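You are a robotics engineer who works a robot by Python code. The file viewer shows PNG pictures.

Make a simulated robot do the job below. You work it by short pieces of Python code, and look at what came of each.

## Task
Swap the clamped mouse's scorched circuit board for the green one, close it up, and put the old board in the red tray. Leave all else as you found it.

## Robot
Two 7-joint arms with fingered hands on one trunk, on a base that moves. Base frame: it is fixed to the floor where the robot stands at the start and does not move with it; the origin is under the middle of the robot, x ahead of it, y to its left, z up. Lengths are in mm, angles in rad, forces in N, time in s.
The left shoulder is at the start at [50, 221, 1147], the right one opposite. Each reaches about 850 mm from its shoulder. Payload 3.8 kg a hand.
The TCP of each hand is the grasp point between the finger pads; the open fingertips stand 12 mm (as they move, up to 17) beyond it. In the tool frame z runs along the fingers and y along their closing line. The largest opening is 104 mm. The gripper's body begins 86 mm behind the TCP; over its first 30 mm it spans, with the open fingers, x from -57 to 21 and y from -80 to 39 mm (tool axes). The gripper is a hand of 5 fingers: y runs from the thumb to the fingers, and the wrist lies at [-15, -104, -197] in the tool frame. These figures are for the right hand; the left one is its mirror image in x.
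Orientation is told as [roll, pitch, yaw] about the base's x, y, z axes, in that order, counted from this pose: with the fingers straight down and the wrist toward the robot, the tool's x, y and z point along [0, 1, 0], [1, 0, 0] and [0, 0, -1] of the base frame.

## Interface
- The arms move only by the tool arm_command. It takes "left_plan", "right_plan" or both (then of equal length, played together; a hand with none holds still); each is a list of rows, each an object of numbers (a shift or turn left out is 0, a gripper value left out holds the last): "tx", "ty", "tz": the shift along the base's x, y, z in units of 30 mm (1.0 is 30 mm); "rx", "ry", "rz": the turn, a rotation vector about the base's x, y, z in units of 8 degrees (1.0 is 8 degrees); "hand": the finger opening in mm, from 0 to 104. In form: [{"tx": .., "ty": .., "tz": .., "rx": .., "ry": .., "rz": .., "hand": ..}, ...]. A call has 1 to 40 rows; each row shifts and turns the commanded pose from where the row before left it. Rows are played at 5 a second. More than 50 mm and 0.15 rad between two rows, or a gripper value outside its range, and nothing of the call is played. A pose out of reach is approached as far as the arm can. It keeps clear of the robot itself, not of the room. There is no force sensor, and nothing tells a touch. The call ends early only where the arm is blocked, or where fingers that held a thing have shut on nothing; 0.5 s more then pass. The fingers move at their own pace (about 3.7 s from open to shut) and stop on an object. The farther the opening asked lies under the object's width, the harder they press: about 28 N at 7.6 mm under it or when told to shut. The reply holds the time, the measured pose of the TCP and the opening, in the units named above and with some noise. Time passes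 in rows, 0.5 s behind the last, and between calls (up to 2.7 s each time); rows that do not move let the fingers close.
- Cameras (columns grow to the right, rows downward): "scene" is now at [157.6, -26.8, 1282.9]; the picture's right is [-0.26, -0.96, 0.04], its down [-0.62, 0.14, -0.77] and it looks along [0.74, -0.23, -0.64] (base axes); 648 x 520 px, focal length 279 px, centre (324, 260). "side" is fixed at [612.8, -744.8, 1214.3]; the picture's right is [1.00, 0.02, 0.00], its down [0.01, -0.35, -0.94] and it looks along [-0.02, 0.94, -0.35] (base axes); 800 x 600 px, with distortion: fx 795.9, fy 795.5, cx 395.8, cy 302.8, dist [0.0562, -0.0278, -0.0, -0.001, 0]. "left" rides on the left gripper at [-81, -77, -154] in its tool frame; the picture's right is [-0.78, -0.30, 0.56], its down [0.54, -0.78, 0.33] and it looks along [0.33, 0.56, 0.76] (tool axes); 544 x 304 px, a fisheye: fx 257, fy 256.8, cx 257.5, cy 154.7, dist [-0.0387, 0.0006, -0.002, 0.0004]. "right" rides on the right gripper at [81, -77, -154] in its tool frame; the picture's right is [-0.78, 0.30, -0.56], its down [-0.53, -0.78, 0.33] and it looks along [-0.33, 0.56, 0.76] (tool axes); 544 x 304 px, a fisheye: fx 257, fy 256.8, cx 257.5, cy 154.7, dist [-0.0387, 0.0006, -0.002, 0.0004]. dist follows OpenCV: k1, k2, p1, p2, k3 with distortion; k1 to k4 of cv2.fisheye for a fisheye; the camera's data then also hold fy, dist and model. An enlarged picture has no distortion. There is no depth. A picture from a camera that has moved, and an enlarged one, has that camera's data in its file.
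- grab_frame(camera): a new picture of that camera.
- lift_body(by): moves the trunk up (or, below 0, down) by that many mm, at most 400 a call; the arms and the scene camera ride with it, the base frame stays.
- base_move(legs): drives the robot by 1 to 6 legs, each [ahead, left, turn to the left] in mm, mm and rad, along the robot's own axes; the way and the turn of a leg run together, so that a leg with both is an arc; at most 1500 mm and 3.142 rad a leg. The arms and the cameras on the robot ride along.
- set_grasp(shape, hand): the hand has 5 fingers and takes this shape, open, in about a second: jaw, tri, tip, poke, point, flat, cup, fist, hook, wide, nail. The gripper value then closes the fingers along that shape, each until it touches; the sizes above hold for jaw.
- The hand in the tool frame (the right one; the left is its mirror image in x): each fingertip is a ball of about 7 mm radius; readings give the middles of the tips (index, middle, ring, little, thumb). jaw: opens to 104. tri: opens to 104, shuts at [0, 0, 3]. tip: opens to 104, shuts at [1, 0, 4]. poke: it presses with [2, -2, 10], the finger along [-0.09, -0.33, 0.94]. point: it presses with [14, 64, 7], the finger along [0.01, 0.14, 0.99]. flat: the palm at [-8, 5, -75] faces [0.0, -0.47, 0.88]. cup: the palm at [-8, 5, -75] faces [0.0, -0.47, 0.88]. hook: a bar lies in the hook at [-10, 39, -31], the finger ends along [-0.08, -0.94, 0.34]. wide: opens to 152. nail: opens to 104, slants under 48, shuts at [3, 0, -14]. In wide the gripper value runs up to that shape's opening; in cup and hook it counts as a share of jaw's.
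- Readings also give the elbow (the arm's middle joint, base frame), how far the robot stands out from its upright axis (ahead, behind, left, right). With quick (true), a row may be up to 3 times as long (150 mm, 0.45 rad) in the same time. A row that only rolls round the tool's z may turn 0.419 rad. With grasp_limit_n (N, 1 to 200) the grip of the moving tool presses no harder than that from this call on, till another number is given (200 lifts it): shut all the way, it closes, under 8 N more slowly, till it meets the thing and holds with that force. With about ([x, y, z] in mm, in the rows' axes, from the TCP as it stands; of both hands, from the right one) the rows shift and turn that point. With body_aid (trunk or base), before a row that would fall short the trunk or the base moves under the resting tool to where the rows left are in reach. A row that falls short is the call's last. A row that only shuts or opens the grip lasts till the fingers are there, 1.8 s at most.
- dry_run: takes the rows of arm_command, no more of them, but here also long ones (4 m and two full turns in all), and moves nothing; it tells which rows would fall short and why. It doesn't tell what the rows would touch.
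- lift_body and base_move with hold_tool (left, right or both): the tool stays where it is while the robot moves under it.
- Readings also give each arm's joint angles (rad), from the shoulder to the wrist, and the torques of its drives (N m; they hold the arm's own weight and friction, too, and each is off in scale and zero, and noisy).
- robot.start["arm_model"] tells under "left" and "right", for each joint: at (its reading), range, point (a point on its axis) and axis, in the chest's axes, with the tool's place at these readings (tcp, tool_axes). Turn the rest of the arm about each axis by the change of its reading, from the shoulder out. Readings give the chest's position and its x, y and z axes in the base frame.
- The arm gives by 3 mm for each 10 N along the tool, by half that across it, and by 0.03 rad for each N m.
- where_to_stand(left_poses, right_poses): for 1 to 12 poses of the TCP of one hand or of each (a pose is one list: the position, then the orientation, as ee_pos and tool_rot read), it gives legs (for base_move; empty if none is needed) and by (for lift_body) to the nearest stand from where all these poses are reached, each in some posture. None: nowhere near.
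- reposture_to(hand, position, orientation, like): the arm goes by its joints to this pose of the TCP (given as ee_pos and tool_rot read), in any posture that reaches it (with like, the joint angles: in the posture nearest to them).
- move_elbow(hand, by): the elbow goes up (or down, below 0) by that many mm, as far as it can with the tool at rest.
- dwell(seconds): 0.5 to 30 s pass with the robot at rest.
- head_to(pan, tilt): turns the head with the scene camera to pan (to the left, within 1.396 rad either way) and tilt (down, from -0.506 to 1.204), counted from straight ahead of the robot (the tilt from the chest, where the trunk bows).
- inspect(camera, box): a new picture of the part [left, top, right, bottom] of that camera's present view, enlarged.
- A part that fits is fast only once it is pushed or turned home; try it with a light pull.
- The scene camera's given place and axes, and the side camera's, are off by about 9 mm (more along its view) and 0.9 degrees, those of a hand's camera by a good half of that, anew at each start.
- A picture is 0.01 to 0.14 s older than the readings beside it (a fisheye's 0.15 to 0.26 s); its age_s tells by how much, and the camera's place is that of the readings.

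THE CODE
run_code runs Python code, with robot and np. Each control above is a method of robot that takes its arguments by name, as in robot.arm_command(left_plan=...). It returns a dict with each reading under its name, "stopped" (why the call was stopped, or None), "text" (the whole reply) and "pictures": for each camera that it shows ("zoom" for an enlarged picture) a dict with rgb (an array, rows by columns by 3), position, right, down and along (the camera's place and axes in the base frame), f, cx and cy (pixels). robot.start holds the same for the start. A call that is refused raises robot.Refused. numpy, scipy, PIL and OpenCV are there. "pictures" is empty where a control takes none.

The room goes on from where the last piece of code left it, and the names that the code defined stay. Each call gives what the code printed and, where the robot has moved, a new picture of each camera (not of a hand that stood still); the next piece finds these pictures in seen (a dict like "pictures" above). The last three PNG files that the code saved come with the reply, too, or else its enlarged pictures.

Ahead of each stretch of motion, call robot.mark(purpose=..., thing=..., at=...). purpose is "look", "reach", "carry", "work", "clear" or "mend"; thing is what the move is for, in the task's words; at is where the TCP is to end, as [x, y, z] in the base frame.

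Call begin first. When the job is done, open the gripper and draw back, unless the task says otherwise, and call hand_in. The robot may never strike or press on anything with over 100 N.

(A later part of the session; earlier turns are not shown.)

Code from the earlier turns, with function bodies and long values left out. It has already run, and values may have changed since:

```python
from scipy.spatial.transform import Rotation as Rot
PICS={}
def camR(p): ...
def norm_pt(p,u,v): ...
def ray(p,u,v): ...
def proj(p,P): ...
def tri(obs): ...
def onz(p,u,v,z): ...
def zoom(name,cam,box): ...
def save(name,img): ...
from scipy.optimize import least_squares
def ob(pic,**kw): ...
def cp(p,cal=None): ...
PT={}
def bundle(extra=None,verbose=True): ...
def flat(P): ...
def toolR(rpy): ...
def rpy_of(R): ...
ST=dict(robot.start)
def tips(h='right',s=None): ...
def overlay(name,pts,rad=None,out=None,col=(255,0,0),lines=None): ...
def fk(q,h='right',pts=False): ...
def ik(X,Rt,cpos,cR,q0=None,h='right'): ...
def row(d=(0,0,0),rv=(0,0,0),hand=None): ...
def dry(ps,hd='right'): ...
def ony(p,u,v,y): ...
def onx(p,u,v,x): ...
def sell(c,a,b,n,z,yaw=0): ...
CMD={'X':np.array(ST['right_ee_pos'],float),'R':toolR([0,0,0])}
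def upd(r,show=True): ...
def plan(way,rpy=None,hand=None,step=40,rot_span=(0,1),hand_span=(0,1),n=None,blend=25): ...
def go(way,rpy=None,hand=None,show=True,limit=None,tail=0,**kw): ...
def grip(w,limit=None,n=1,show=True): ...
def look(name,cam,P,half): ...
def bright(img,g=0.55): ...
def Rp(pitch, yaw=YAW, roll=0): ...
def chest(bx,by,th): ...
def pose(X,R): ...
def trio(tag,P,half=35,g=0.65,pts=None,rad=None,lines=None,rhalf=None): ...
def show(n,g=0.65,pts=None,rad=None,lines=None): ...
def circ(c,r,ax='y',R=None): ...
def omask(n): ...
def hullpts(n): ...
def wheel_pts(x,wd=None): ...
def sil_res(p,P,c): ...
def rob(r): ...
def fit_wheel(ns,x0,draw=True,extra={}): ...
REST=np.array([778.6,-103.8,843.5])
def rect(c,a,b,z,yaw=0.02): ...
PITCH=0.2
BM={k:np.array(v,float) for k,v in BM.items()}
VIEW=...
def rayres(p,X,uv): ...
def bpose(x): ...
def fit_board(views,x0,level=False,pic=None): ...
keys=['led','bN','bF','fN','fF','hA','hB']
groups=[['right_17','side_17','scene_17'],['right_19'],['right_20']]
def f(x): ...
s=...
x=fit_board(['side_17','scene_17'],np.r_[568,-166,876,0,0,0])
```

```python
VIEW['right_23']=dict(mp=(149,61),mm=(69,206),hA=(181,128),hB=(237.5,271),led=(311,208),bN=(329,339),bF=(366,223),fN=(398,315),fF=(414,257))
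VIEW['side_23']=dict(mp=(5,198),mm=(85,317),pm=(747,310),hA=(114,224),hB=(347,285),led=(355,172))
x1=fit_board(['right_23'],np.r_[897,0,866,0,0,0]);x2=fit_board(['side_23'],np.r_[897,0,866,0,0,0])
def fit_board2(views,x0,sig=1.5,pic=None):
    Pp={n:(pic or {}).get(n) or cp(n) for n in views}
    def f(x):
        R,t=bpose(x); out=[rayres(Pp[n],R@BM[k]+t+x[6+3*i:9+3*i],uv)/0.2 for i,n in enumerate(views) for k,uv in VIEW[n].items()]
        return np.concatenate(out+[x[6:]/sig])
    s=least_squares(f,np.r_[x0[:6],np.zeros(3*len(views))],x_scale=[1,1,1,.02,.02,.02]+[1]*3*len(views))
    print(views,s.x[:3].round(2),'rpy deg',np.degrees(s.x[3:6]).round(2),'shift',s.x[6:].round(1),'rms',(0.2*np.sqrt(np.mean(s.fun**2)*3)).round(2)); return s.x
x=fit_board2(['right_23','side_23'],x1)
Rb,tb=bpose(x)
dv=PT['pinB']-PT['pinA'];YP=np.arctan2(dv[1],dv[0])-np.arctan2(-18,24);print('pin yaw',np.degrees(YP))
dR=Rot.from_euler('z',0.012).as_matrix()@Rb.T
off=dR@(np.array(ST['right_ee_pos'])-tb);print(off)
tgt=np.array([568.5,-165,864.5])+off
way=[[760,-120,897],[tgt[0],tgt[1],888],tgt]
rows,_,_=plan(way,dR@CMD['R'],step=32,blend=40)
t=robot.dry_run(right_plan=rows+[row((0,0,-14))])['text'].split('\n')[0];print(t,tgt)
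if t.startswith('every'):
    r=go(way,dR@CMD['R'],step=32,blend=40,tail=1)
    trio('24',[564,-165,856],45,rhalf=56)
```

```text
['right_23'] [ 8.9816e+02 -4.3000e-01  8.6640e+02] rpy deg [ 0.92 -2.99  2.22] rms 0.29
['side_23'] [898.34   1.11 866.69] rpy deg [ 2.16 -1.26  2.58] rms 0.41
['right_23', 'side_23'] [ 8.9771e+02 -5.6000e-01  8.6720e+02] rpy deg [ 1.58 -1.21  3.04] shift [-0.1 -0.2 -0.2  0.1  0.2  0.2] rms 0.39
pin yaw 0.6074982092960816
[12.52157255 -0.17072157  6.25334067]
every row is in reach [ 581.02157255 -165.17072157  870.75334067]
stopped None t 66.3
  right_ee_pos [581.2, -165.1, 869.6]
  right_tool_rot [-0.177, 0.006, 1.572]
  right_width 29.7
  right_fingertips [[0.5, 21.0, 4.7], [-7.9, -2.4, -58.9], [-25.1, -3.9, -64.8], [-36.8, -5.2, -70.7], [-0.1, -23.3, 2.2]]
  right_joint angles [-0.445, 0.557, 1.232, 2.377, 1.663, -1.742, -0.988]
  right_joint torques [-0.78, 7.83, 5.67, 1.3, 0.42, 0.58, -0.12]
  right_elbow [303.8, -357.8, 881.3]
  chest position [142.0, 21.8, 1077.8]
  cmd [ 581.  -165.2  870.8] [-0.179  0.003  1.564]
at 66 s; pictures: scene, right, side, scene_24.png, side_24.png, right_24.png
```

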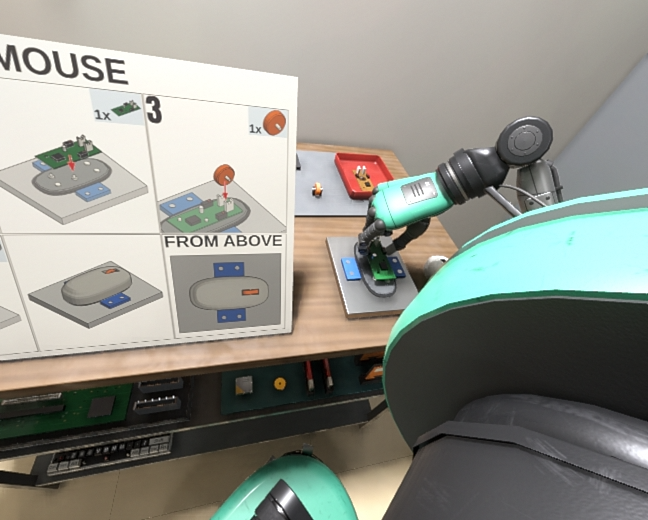

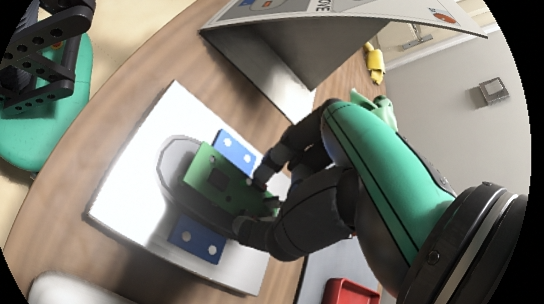

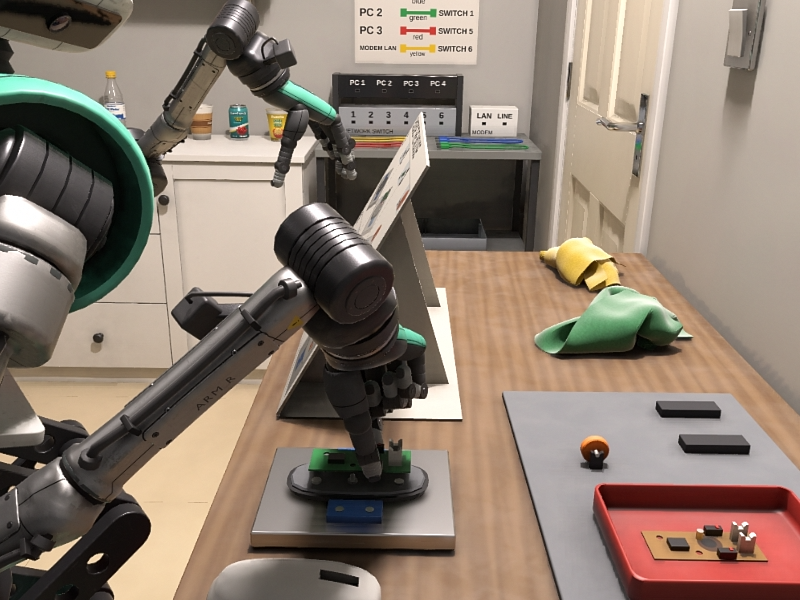

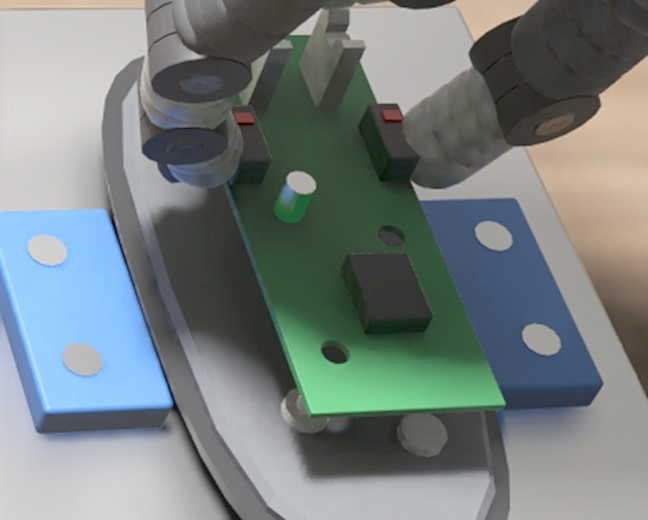

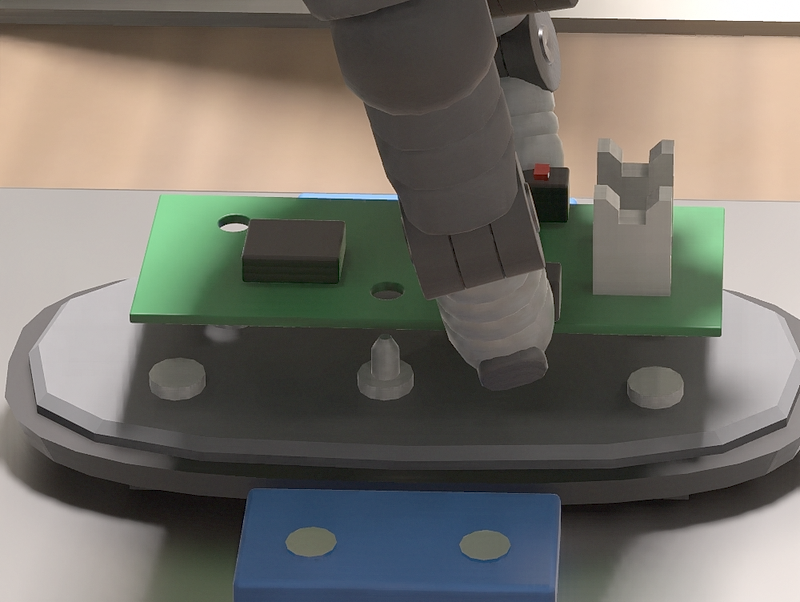

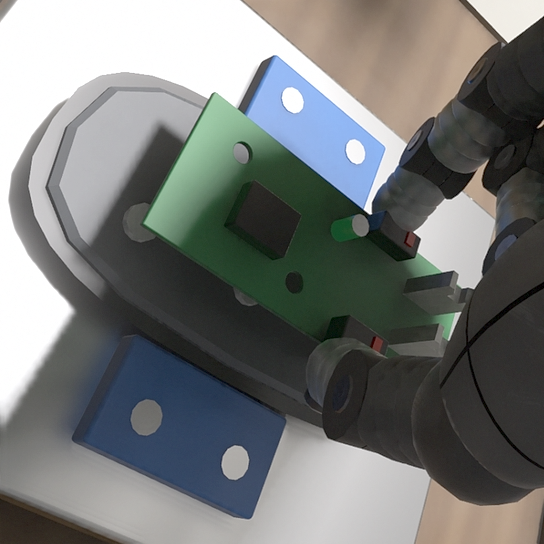

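```python
LO={'side_pins':dict(smm=(278,551),spm=(483.5,555),smp=(332.5,170.5),spp=(514.5,173.5),A=(184,227.5),B=(366,309),Ab=(184.5,270),Bb=(365.5,352),pad1=(120,352.5),pad2=(684.5,361.5),pad3=(686.5,274)),
'scene_pins':dict(smm=(575,288),spm=(526,172),smp=(68,342),spp=(32,220),A=(316,359),B=(379,224),Ab=(309,382),Bb=(371.5,247.5),pad1=(436,402),pad2=(307,63),pad3=(194,73)),
'scene_24':dict(smm=(541.5,339.5),spm=(493.5,236),smp=(82.5,359),spp=(47,250),pad1=(423,432),hA=(335,352),hB=(391.5,236.5),cmm=(505,405),cmp=(309,413),bF=(244,117)),
'side_24':dict(smm=(311,541.5),spm=(485,545),B=(386,337),pad1=(177,373),pad2=(655,381),hA=(234,223),hB=(388,290.5),cmm=(130,315),cmp=(160,194),bF=(542,168)),
'right_24':dict(smm=(147,417),spm=(235,462.5),smp=(293,100),spp=(356,152),hA=(243,153),hB=(295,282),cmm=(142,224),cmp=(214,92),bF=(409,240)),
'right_17':dict(smm=(94.5,425.5),spm=(193.5,478),smp=(266,65),spp=(334.5,125.5),pad1=(98,201),B=(234,277)),
}
LP={}
def reg(n,c):
    p=cp(n);R=camR(p);q=dict(p);piv=np.array([565,-165,850.]);Rr=Rot.from_rotvec(c[3:]).as_matrix()
    q['position']=Rr@(p['position']-piv)+piv+c[:3];q['right'],q['down'],q['along']=(Rr@R).T;return q
def local_bundle(LO,fixed=None,verbose=True):
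    fixed=fixed or {}
    ns=list(LO);ks=[k for k in dict.fromkeys(k for n in ns for k in LO[n]) if k not in fixed and len(set(PICS[n]['cam'] for n in ns if k in LO[n]))>=2]
    rays={(n,k):ray(cp(n),*uv) for n in ns for k,uv in LO[n].items() if k in ks or k in fixed};piv=np.array([565,-165,850.])
    X0=np.array([tri([(cp(n),*LO[n][k]) for n in ns if k in LO[n]])[0] for k in ks])
    def f(x):
        c=x[:6*len(ns)].reshape(-1,6);X=dict(zip(ks,x[6*len(ns):].reshape(-1,3)));X.update(fixed);out=[]
        Rs=Rot.from_rotvec(c[:,3:]).as_matrix()
        for (n,k),(o,d) in rays.items():
            i=ns.index(n);out.append(np.cross(X[k]-(Rs[i]@(o-piv)+piv+c[i,:3]),Rs[i]@d)/0.15)
        for i,n in enumerate(ns):
            w=0.02 if 'side' in n else 1; out+=[c[i,:3]/(1.5*w),c[i,3:]/(0.008*w)]
        return np.concatenate(out)
    s=least_squares(f,np.r_[np.zeros(6*len(ns)),X0.ravel()],x_scale=np.r_[[1,1,1,.005,.005,.005]*len(ns),np.ones(X0.size)])
    X=dict(zip(ks,s.x[6*len(ns):].reshape(-1,3)));c=s.x[:6*len(ns)].reshape(-1,6)
    e=0.15*np.linalg.norm(s.fun[:3*len(rays)].reshape(-1,3),axis=1)
    if verbose:
        for k in ks: print(k,X[k].round(2))
        print('rms',np.sqrt(np.mean(e**2)).round(2),[(a,round(b,2)) for a,b in zip(rays,e) if b>0.35]);print({n:c[i,:3].round(1).tolist() for i,n in enumerate(ns)})
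    return X,{n:reg(n,c[i]) for i,n in enumerate(ns)}
np.set_printoptions(suppress=True)
X,RP=local_bundle(LO)
LP={k:X[k] for k in ['smm','spm','smp','spp','A','B','Ab','Bb','pad1','pad2','pad3']}
VIEW['side_24']=dict(hA=(234,223),hB=(388,290.5),mm=(130,315),mp=(160,194),pm=(722,328),pp=(725,208))
VIEW['scene_24']=dict(hA=(335,352),hB=(391.5,236.5),mm=(505,405),mp=(309,413),bF=(244,117),bN=(392,114),led=(301,183))
VIEW['right_24']=dict(hA=(243,153),hB=(295,282),mm=(142,224),mp=(214,92),bF=(409,240),led=(361,225),bN=(377,345))
x=fit_board(['side_24','scene_24','right_24'],np.r_[568,-165,863,0,0,0],pic=RP)
```

```text
smm [ 555.13 -208.84  844.26]
spm [ 579.13 -208.51  844.26]
smp [ 553.7  -122.97  844.58]
spp [ 577.75 -122.58  844.57]
A [ 538.38 -157.05  855.94]
B [ 562.64 -174.92  855.8 ]
Ab [ 538.35 -157.18  849.93]
Bb [ 562.55 -174.82  849.88]
pad1 [ 532.57 -176.08  849.78]
pad2 [ 601.51 -175.22  850.  ]
pad3 [ 601.22 -155.19  850.  ]
hA [ 539.03 -157.42  863.78]
hB [ 563.13 -175.33  864.07]
cmm [ 527.21 -183.47  863.74]
cmp [ 527.1  -149.38  863.46]
bF [ 583.95 -152.52  871.3 ]
rms 0.12 [(('right_24', 'hB'), np.float64(0.37)), (('right_17', 'B'), np.float64(0.4))]
{'side_pins': [-0.0, -0.0, 0.0], 'scene_pins': [-0.3, -0.6, 0.9], 'scene_24': [-0.1, -0.3, 1.3], 'side_24': [0.0, 0.0, 0.0], 'right_24': [0.7, -0.2, -0.1], 'right_17': [-0.5, 0.1, -2.4]}
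['side_24', 'scene_24', 'right_24'] [ 568.92 -166.43  864.15] rpy deg [-0.69 -0.51 -0.01] rms 0.49
at 66 s; pictures: none, as the robot has not moved
```

```python
r=go([CMD['X']+[-0.6,0.4,-6.2]],n=4,tail=1)
trio('25',[560,-165,853],36,rhalf=50)
```

```text
stopped None t 67.6
  right_ee_pos [580.4, -165.3, 863.8]
  right_tool_rot [-0.177, 0.006, 1.572]
  right_width 29.7
  right_fingertips [[0.5, 21.0, 4.7], [-7.9, -2.4, -58.9], [-25.1, -3.9, -64.8], [-36.8, -5.2, -70.7], [-0.1, -23.3, 2.2]]
  right_joint angles [-0.45, 0.543, 1.22, 2.379, 1.649, -1.733, -1.004]
  right_joint torques [-0.77, 7.5, 5.28, 1.39, 0.33, 0.6, -0.18]
  right_elbow [299.9, -357.0, 880.3]
  chest position [142.0, 21.8, 1077.8]
  cmd [ 580.4 -164.8  864.6] [-0.179  0.003  1.564]
at 68 s; pictures: scene, right, side, scene_25.png, side_25.png, right_25.png
```

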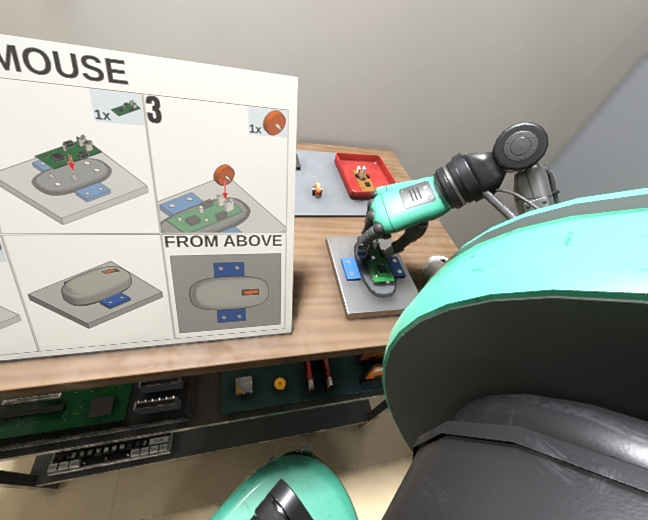

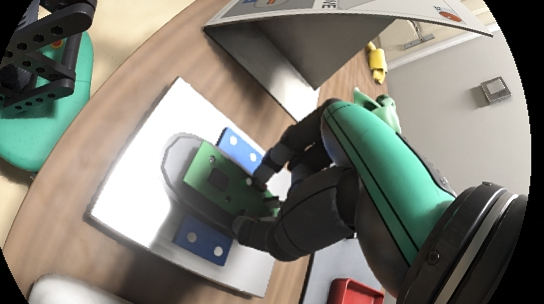

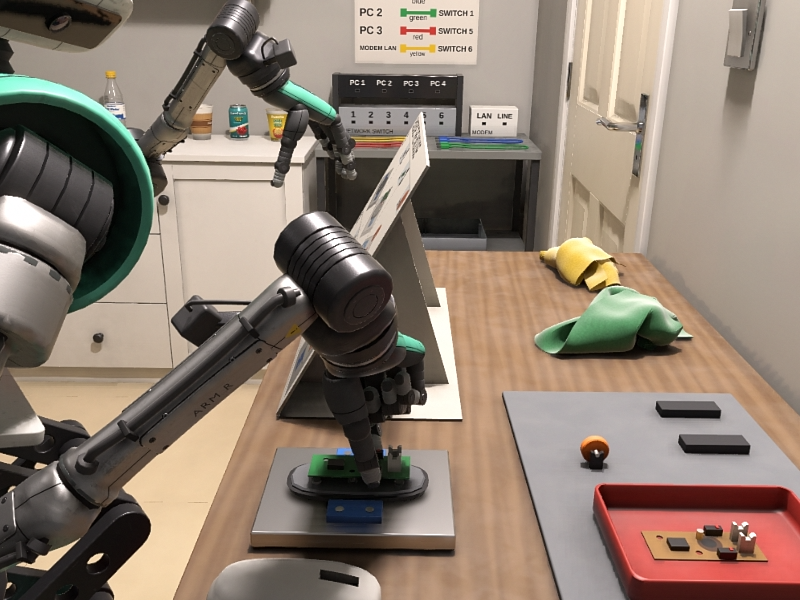

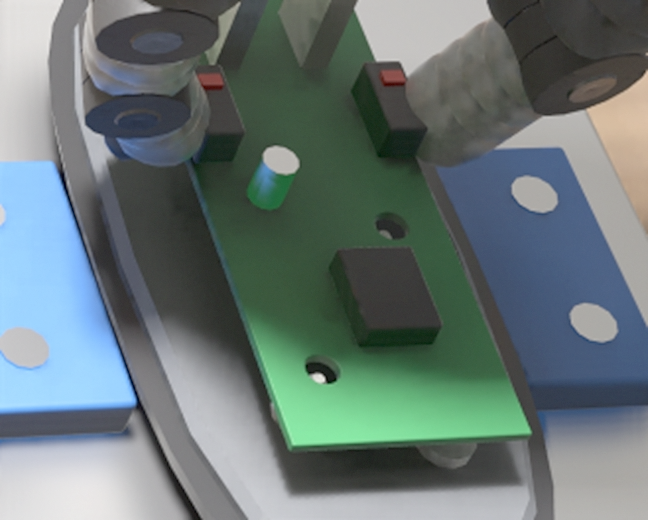

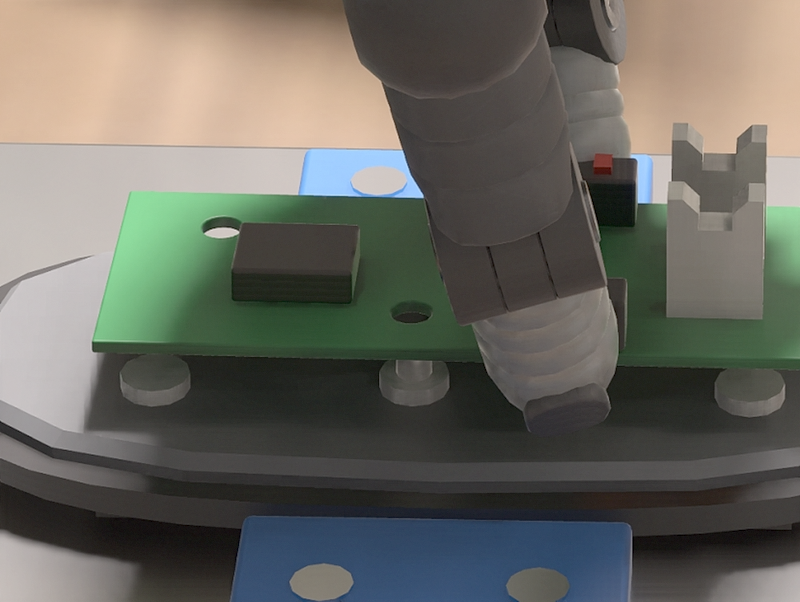

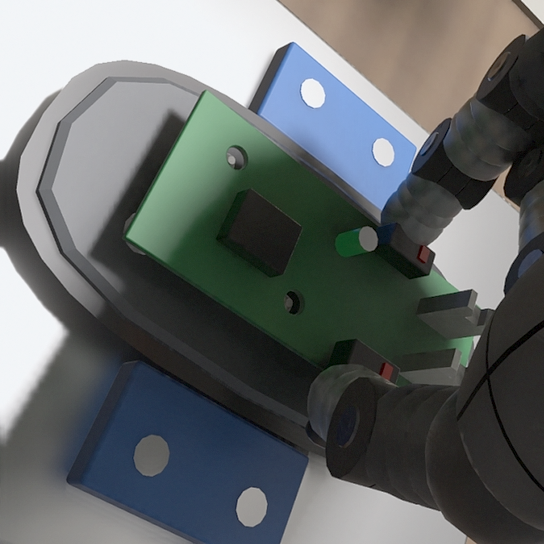

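```python
r=go([CMD['X']+[0.1,0,-5.7]],n=4,tail=1)
trio('26',[564,-165,853],40,rhalf=50)
```

```text
stopped None t 68.6
  right_ee_pos [580.3, -165.0, 859.4]
  right_tool_rot [-0.177, 0.006, 1.572]
  right_width 29.8
  right_fingertips [[0.5, 21.0, 4.7], [-7.9, -2.4, -58.9], [-25.1, -3.9, -64.8], [-36.8, -5.2, -70.7], [-0.1, -23.3, 2.2]]
  right_joint angles [-0.454, 0.534, 1.208, 2.381, 1.637, -1.723, -1.011]
  right_joint torques [-1.29, 7.65, 4.97, 1.98, 0.43, 0.4, -0.08]
  right_elbow [298.4, -356.5, 878.1]
  chest position [141.8, 21.8, 1077.8]
  cmd [ 580.5 -164.8  858.9] [-0.179  0.003  1.564]
at 69 s; pictures: scene, right, side, scene_26.png, side_26.png, right_26.png
```

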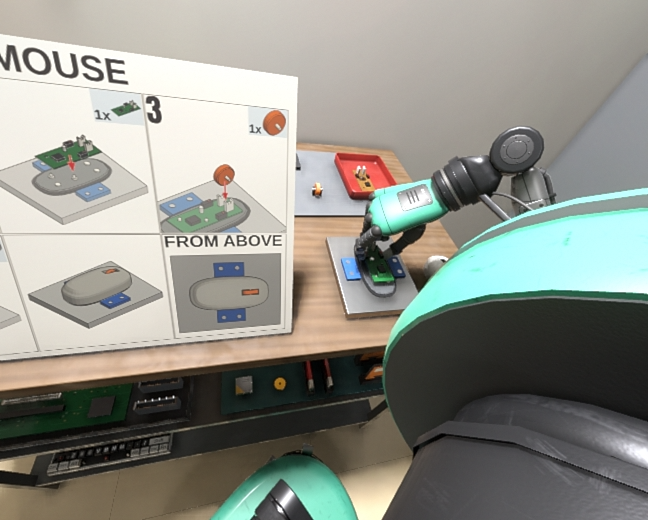

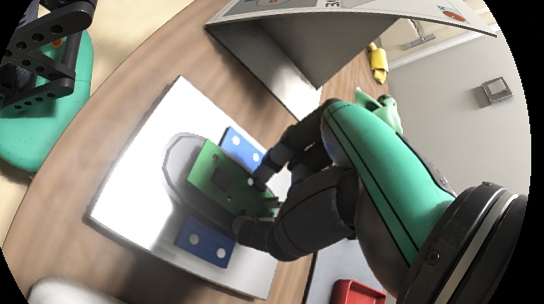

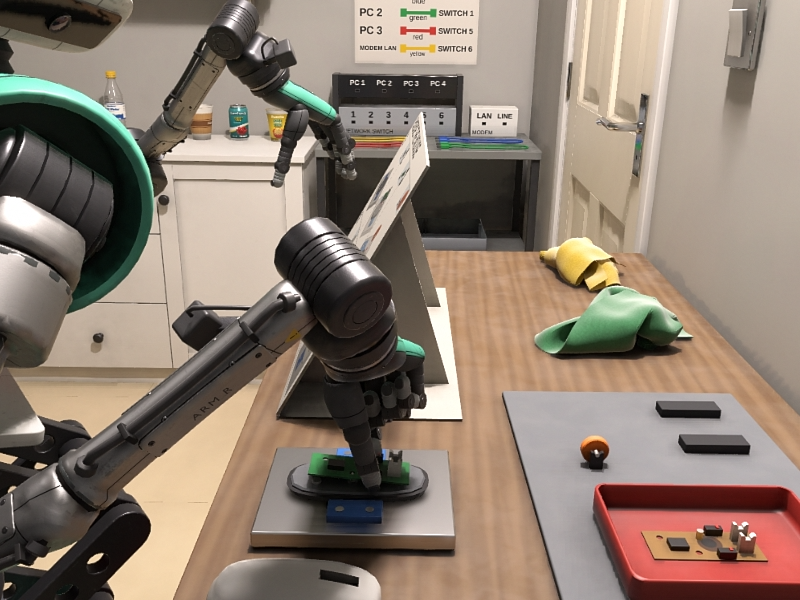

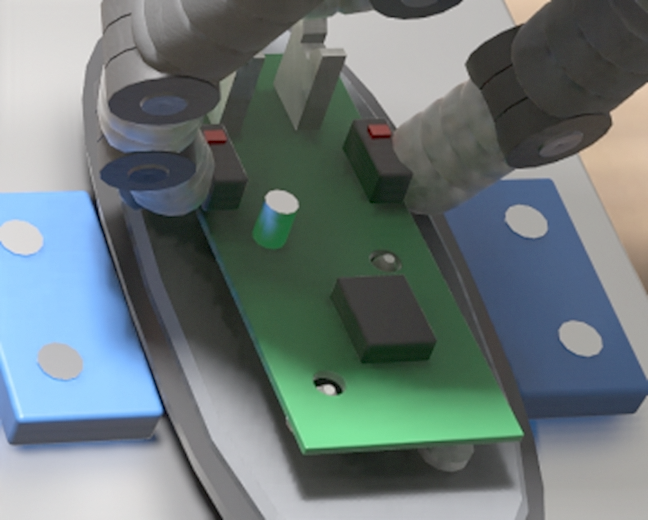

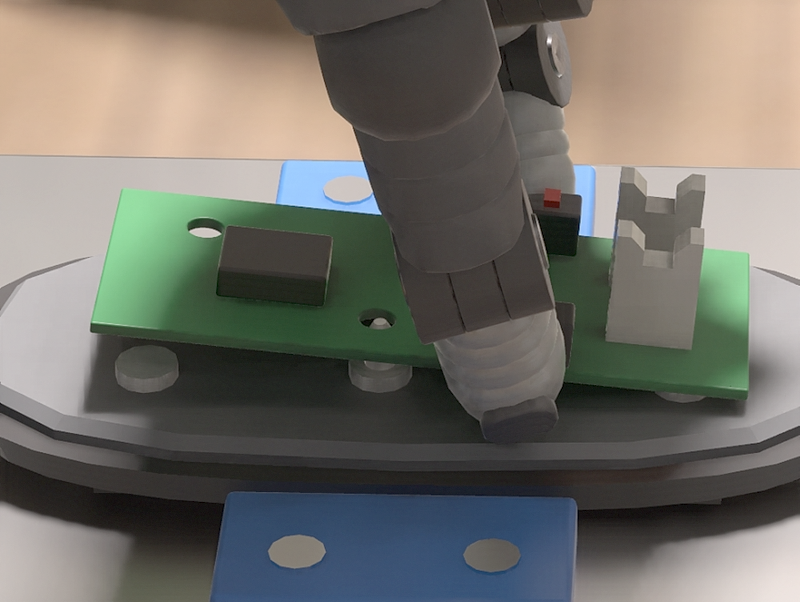

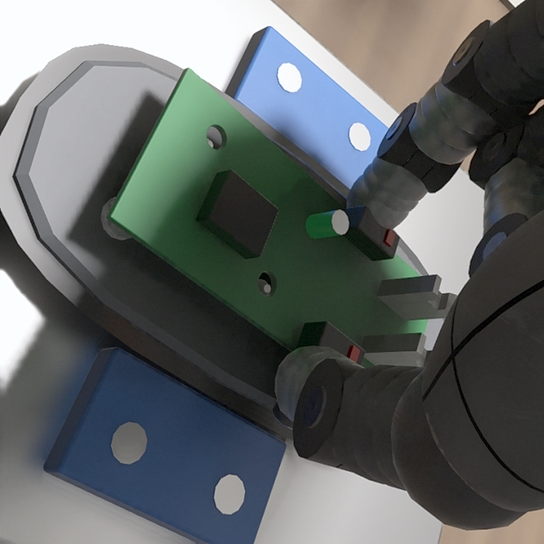

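```python
L2={'scene_26':dict(smm=(580,339),spm=(526,221.5),smp=(60,362),spp=(20,238),A=(328,388),B=(387,260),hA=(328.5,384),hB=(385.5,260),cmm=(522,437),cmp=(302,450),bF=(214,133)),
'side_26':dict(smm=(297,551),spm=(492,555.5),B=(380,321),hA=(205.5,227.5),hB=(377.5,319),cmm=(91,323),cmp=(122,189),bF=(553,193)),
'right_26':dict(smm=(129,443),spm=(229.5,495),smp=(289.5,78),spp=(360,136.5),A=(211,143),B=(267,288),hA=(217,137),hB=(268,284),cmm=(111,215),cmp=(187,68),bF=(388,238))}
X,RP=local_bundle(L2,LP);print('A',(X['hA']-LP['A']).round(2),'B',(X['hB']-LP['B']).round(2))
L3={'scene_25':dict(smm=(594,322.5),spm=(534.5,194),smp=(24,348),A=(319,378),B=(386,234),hA=(322,369.5),hB=(391.5,226),cmm=(530,434),cmp=(290,446)),
'side_25':dict(smm=(321.5,581.5),spm=(537.5,586),smp=(379,181),hA=(222,227),hB=(411.5,312),cmm=(92,342),cmp=(130,192)),
'right_25':dict(smm=(151.5,455),spm=(251.5,507),smp=(313,93.5),spp=(384,152),A=(231,160),B=(288,303),hA=(237,157.5),hB=(294.5,302.5),cmm=(125,238),cmp=(205,90))}
X,RP=local_bundle(L3,LP);print('A',(X['hA']-LP['A']).round(2),'B',(X['hB']-LP['B']).round(2))
for c,hf in (('scene',18),('right',16),('side',16)):
    look(c+'_26z',c,[548,-164,856],hf);show(c+'_26z',0.55)
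```

```text
hA [ 538.01 -156.28  857.95]
hB [ 562.25 -174.14  855.95]
cmm [ 526.45 -182.15  859.16]
cmp [ 526.05 -148.37  858.54]
bF [ 583.41 -151.06  861.1 ]
rms 0.18 [(('scene_26', 'B'), np.float64(0.37)), (('right_26', 'bF'), np.float64(0.49))]
{'scene_26': [0.3, -0.8, 0.6], 'side_26': [0.0, -0.0, -0.0], 'right_26': [1.0, -0.1, 0.6]}
A [-0.38  0.77  2.01] B [-0.39  0.77  0.14]
hA [ 538.34 -156.92  857.86]
hB [ 562.41 -175.01  858.05]
cmm [ 526.56 -182.87  857.84]
cmp [ 526.44 -148.89  857.45]
rms 0.09 []
{'scene_25': [0.1, -0.5, 0.8], 'side_25': [0.0, -0.0, -0.0], 'right_25': [-0.1, 0.2, 0.4]}
A [-0.04  0.13  1.92] B [-0.23 -0.09  2.25]
at 69 s; pictures: scene_26z.png, right_26z.png, side_26z.png
```

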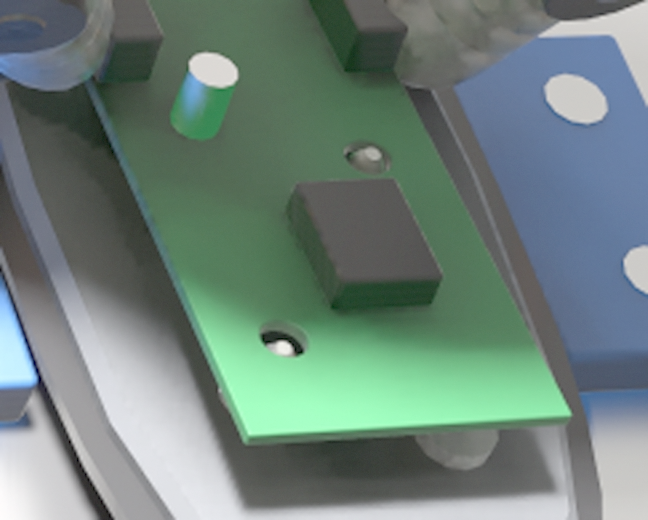

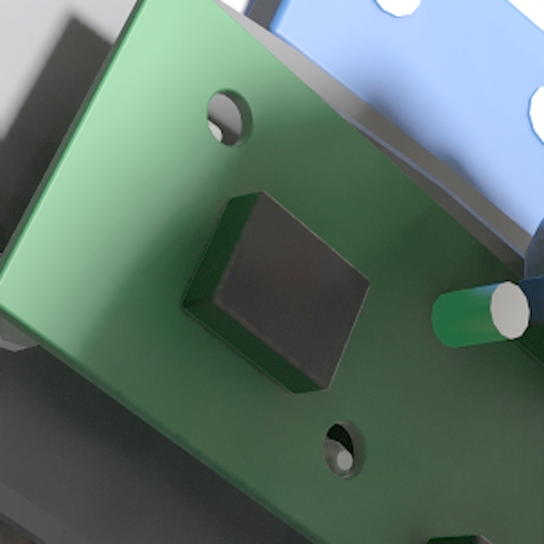

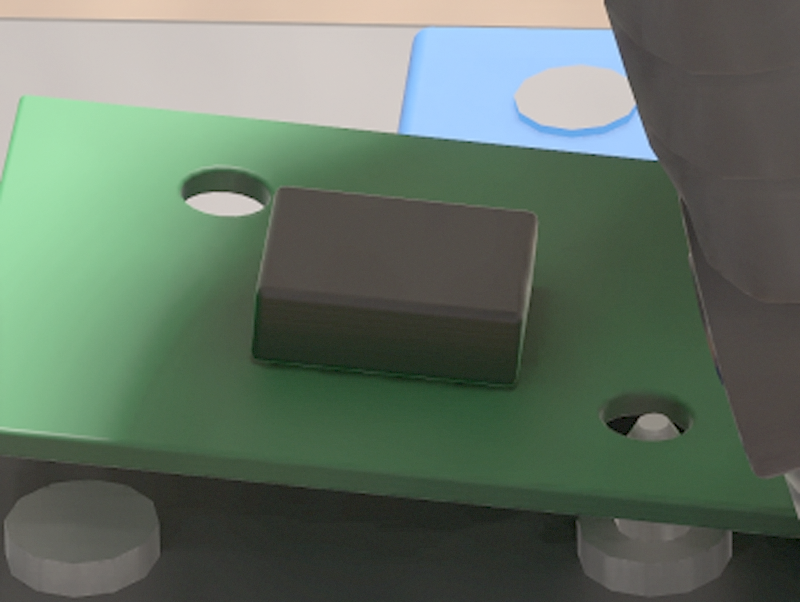

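```python
robot.mark(purpose="work",thing="the green circuit board",at=[580.3,-165.8,859])
r=go([CMD['X']+[0,-0.8,0]],Rot.from_euler('y',-0.075).as_matrix()@CMD['R'],n=5,rot_span=(0.15,1),tail=1)
trio('27',[564,-165,853],40,rhalf=50)
```

```text
stopped None t 69.9
  right_ee_pos [579.0, -167.1, 860.2]
  right_tool_rot [-0.258, 0.001, 1.566]
  right_width 29.9
  right_fingertips [[0.0, 22.0, 3.8], [-7.9, -2.4, -58.9], [-25.1, -3.9, -64.8], [-36.8, -5.2, -70.7], [1.4, -21.6, 2.9]]
  right_joint angles [-0.457, 0.464, 1.23, 2.428, 1.604, -1.695, -1.075]
  right_joint torques [-0.84, 7.13, 5.69, 1.79, 0.11, 0.5, -0.14]
  right_elbow [281.1, -348.8, 868.9]
  chest position [141.8, 22.1, 1077.8]
  cmd [ 580.5 -165.6  858.9] [-0.254  0.003  1.564]
at 70 s; pictures: scene, right, side, scene_27.png, side_27.png, right_27.png
```

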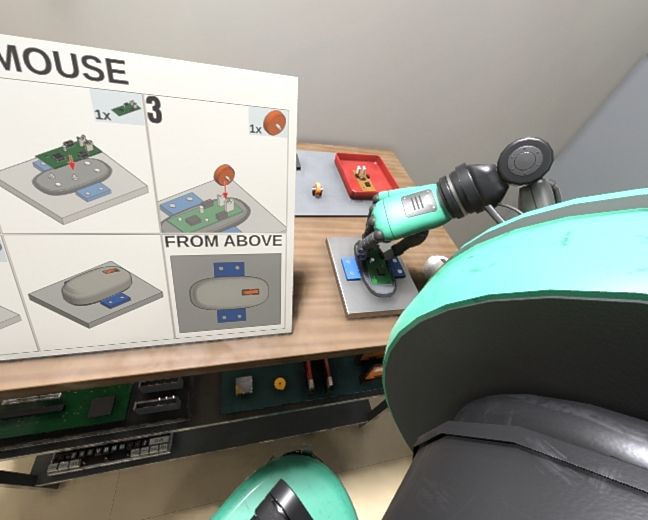

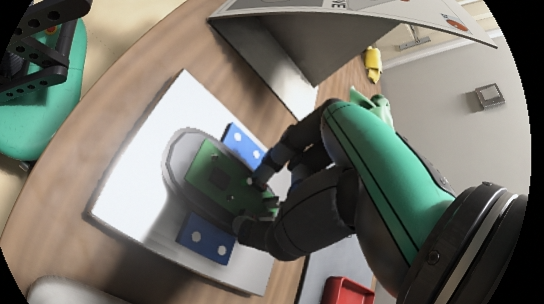

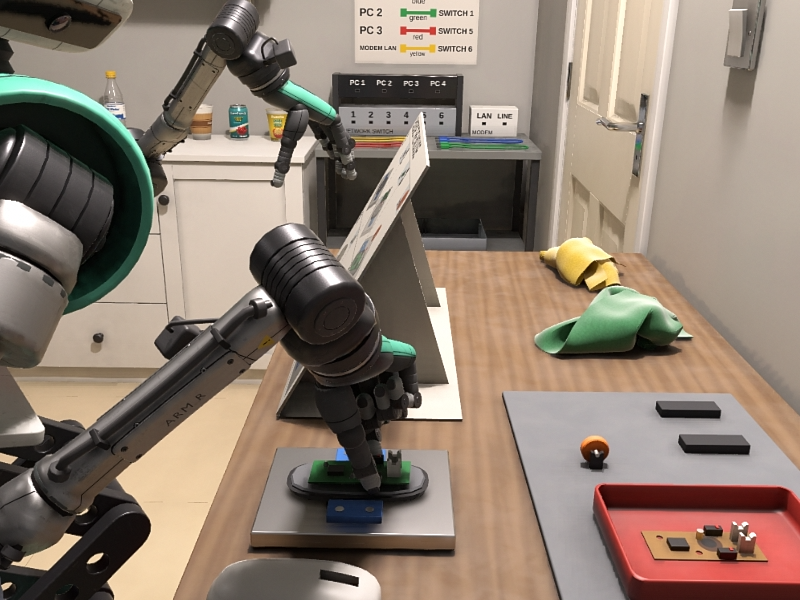

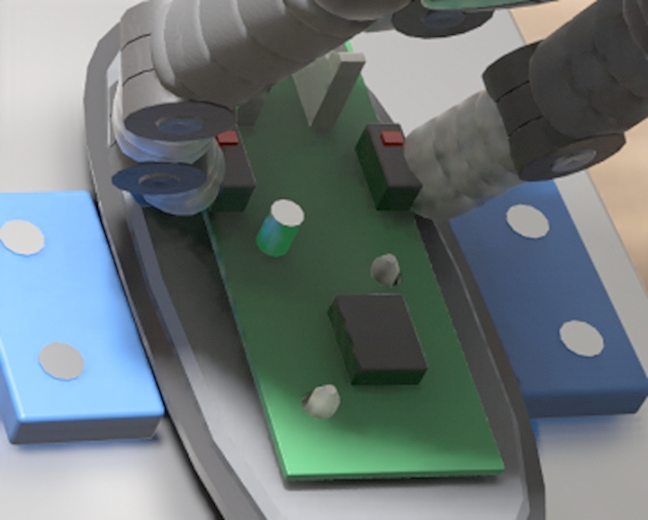

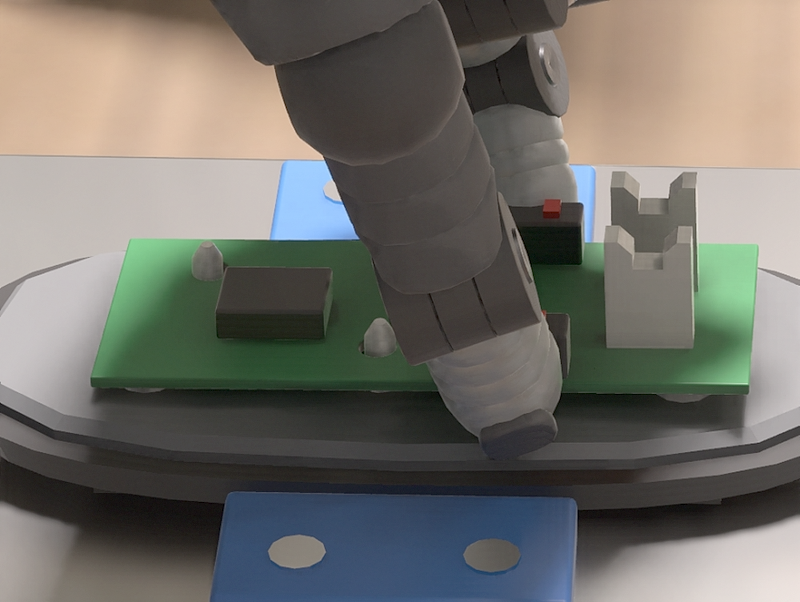

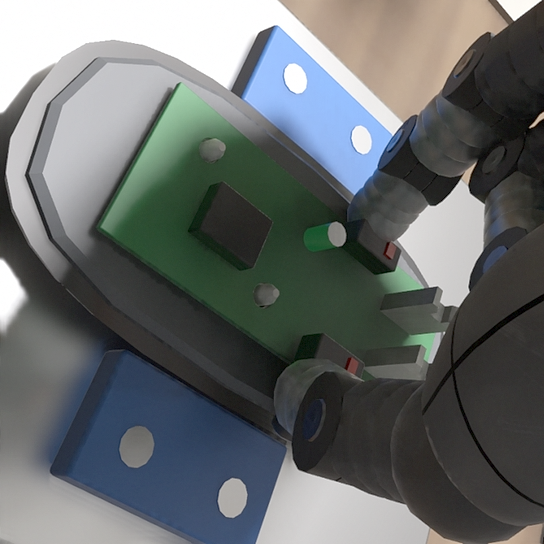

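```python
r=go([CMD['X']+[0.3,0.9,-1.8]],n=2,tail=1)
robot.mark(purpose="clear",thing="the green circuit board",at=[580,-165,890])
grip(42,show=False)
r=go([CMD['X']+[0,0,33]],n=4)
trio('28',[568,-165,853],40,rhalf=52)
```

```text
stopped None t 70.6
  right_ee_pos [580.3, -164.8, 859.7]
  right_tool_rot [-0.261, -0.002, 1.563]
  right_width 29.8
  right_fingertips [[-0.1, 21.1, 3.4], [-7.9, -2.4, -58.9], [-25.1, -3.9, -64.8], [-36.8, -5.2, -70.7], [-0.3, -21.7, 3.8]]
  right_joint angles [-0.456, 0.463, 1.227, 2.429, 1.6, -1.691, -1.073]
  right_joint torques [-1.36, 6.58, 4.49, 1.38, 0.02, 0.21, -0.16]
  right_elbow [281.1, -348.8, 868.9]
  chest position [142.6, 22.3, 1077.2]
  cmd [ 580.8 -164.7  857.1] [-0.254  0.003  1.564]
stopped None t 73.4
  right_ee_pos [577.6, -165.1, 890.6]
  right_tool_rot [-0.257, 0.0, 1.565]
  right_width 42.0
  right_fingertips [[-0.1, 28.3, 4.4], [-8.6, -4.6, -46.3], [-25.2, -6.4, -55.6], [-37.0, -8.4, -62.1], [-0.3, -29.3, 2.6]]
  right_joint angles [-0.429, 0.538, 1.299, 2.433, 1.677, -1.742, -0.986]
  right_joint torques [-0.03, 8.79, 4.94, 1.11, 0.22, 0.68, -0.1]
  right_elbow [301.1, -354.1, 878.0]
  chest position [142.1, 21.5, 1077.6]
  cmd [ 580.8 -164.7  890.1] [-0.254  0.003  1.564]
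at 73 s; pictures: scene, right, side, scene_28.png, side_28.png, right_28.png
```

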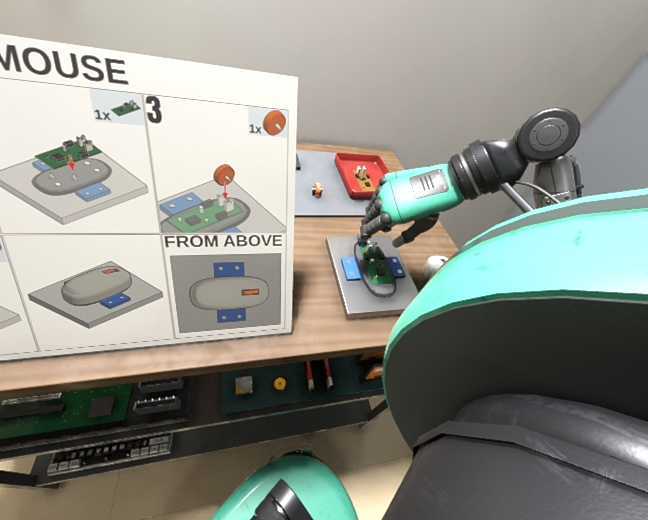

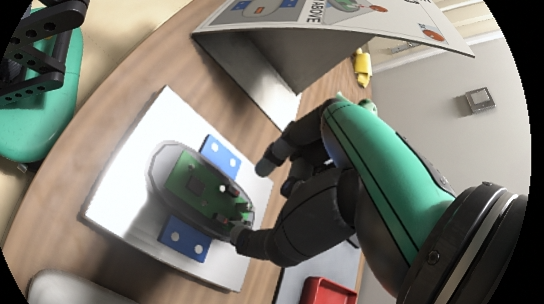

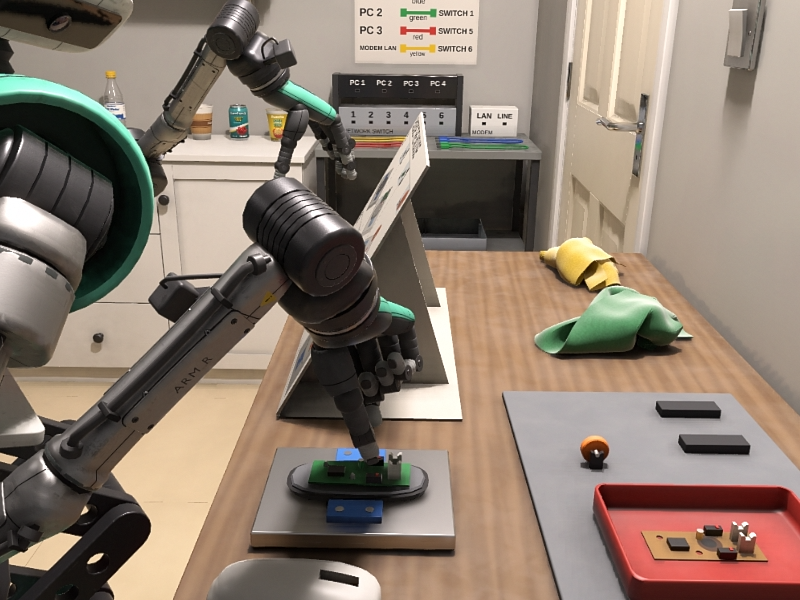

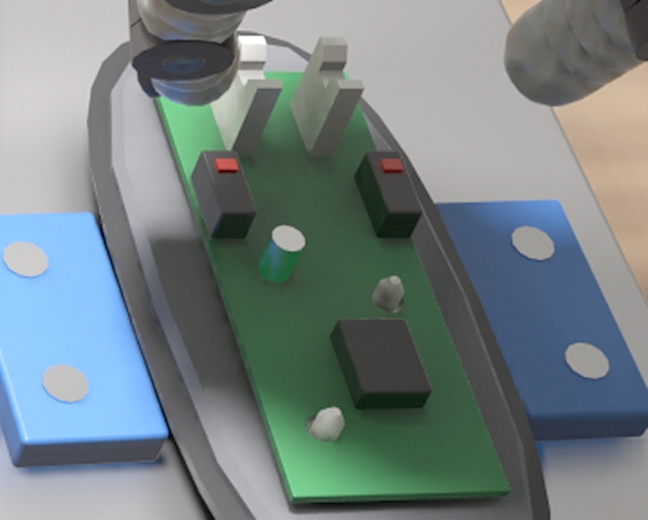

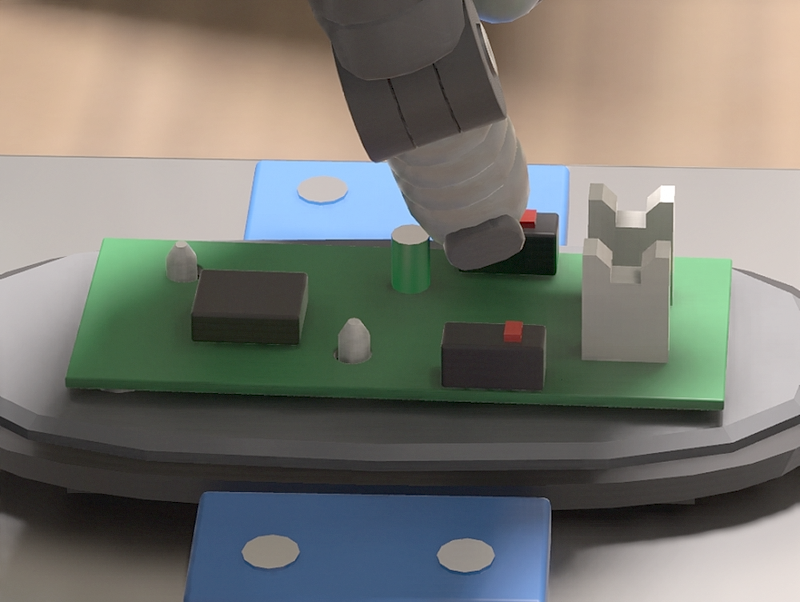

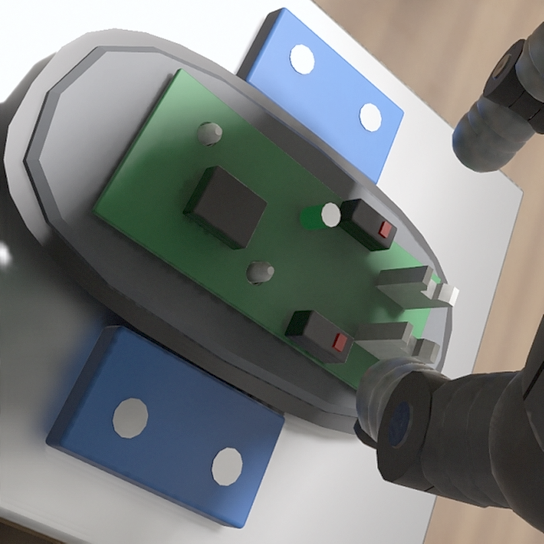

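```python
L={'scene_28':dict(smm=(587,360.5),spm=(533,243.5),smp=(66,383.5),spp=(26,259.5),A=(332,410),B=(394,279),cmm=(510,492),cmp=(291,499),fN=(364,82),fF=(283,82),led=(289,238)),
'side_28':dict(smm=(271,551),spm=(466,555.5),smp=(322.5,190),A=(181,244),B=(354,321),cmm=(66,379),cmp=(103,239),fN=(584,254),fF=(590,197),led=(410,236)),
'right_28':dict(smm=(130.5,418),spm=(227.5,467),smp=(302.5,59),spp=(370.5,117),A=(217,132),B=(269,272),cmm=(94,208),cmp=(179,68),fN=(408,323),fF=(431,265),led=(331,214))}
X,RP=local_bundle(L,LP)
a=zoom('side_in2','side',[295,425,428,525]);b=PICS['side_in']
save('cmp',np.vstack([bright(b['rgb'],.6)[150:420],bright(a['rgb'],.6)[150:420]]))
```

```text
cmm [ 526.5  -182.37  851.36]
cmp [ 526.96 -148.5   851.28]
fN [ 591.8  -173.98  867.23]
fF [ 591.9  -160.32  867.66]
led [ 568.78 -158.39  858.77]
rms 0.54 [(('scene_28', 'spm'), np.float64(0.4)), (('scene_28', 'spp'), np.float64(0.61)), (('scene_28', 'A'), np.float64(0.46)), (('scene_28', 'B'), np.float64(0.51)), (('scene_28', 'fN'), np.float64(0.82)), (('scene_28', 'fF'), np.float64(0.77)), (('side_28', 'fN'), np.float64(0.86)), (('side_28', 'fF'), np.float64(1.02)), (('right_28', 'smm'), np.float64(0.45)), (('right_28', 'spm'), np.float64(0.82)), (('right_28', 'smp'), np.float64(0.4)), (('right_28', 'A'), np.float64(0.6)), (('right_28', 'B'), np.float64(0.73)), (('right_28', 'fN'), np.float64(1.07)), (('right_28', 'fF'), np.float64(1.29))]
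{'scene_28': [0.2, -0.5, 0.5], 'side_28': [-0.0, 0.0, 0.0], 'right_28': [0.7, -1.1, -1.1]}
at 73 s; pictures: cmp.png
```

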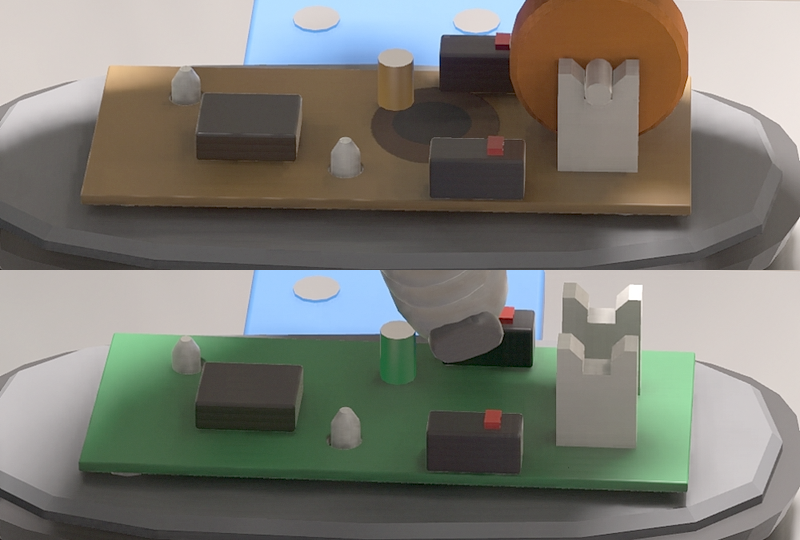

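```python
way=[[778.8,-103.2,893],[778.8,-103.2,864]];Rt=Rp(0,yaw=0.005,roll=0.06)
rows,_,_=plan(way,Rt,step=28,blend=20,rot_span=(0,.8))
t=robot.dry_run(right_plan=rows+[row((0,0,-9))])['text'].split('\n')[0];print(t)
if t.startswith('every'):
    robot.mark(purpose="reach",thing="the mouse's wheel",at=[778.5,-103,856.3])
    r=go(way,Rt,hand=18,step=28,blend=20,rot_span=(0,.8),tail=1)
    trio('29',REST+[0,0,8],26,pts=tips()[[0,4]],rad=7,lines=wheel_pts([778.2,-103.7,843.7,0.015,0]))
```

```text
every row is in reach
stopped None t 76.2
  right_ee_pos [778.2, -104.5, 863.8]
  right_tool_rot [0.002, -0.055, 1.582]
  right_width 18.6
  right_fingertips [[1.3, 16.3, 3.8], [-8.6, -4.6, -46.3], [-25.2, -6.4, -55.6], [-37.0, -8.4, -62.1], [0.3, -17.4, 3.4]]
  right_joint angles [-0.169, 1.442, 0.49, 1.499, 2.07, -1.311, -1.126]
  right_joint torques [7.17, 13.61, 9.52, 0.29, 0.51, 0.33, -0.1]
  right_elbow [493.8, -354.1, 1035.6]
  chest position [143.1, 21.1, 1076.5]
  cmd [ 778.8 -103.2  864. ] [ 0.    -0.06   1.576]
at 76 s; pictures: scene, right, side, scene_29.png, side_29.png, right_29.png
```

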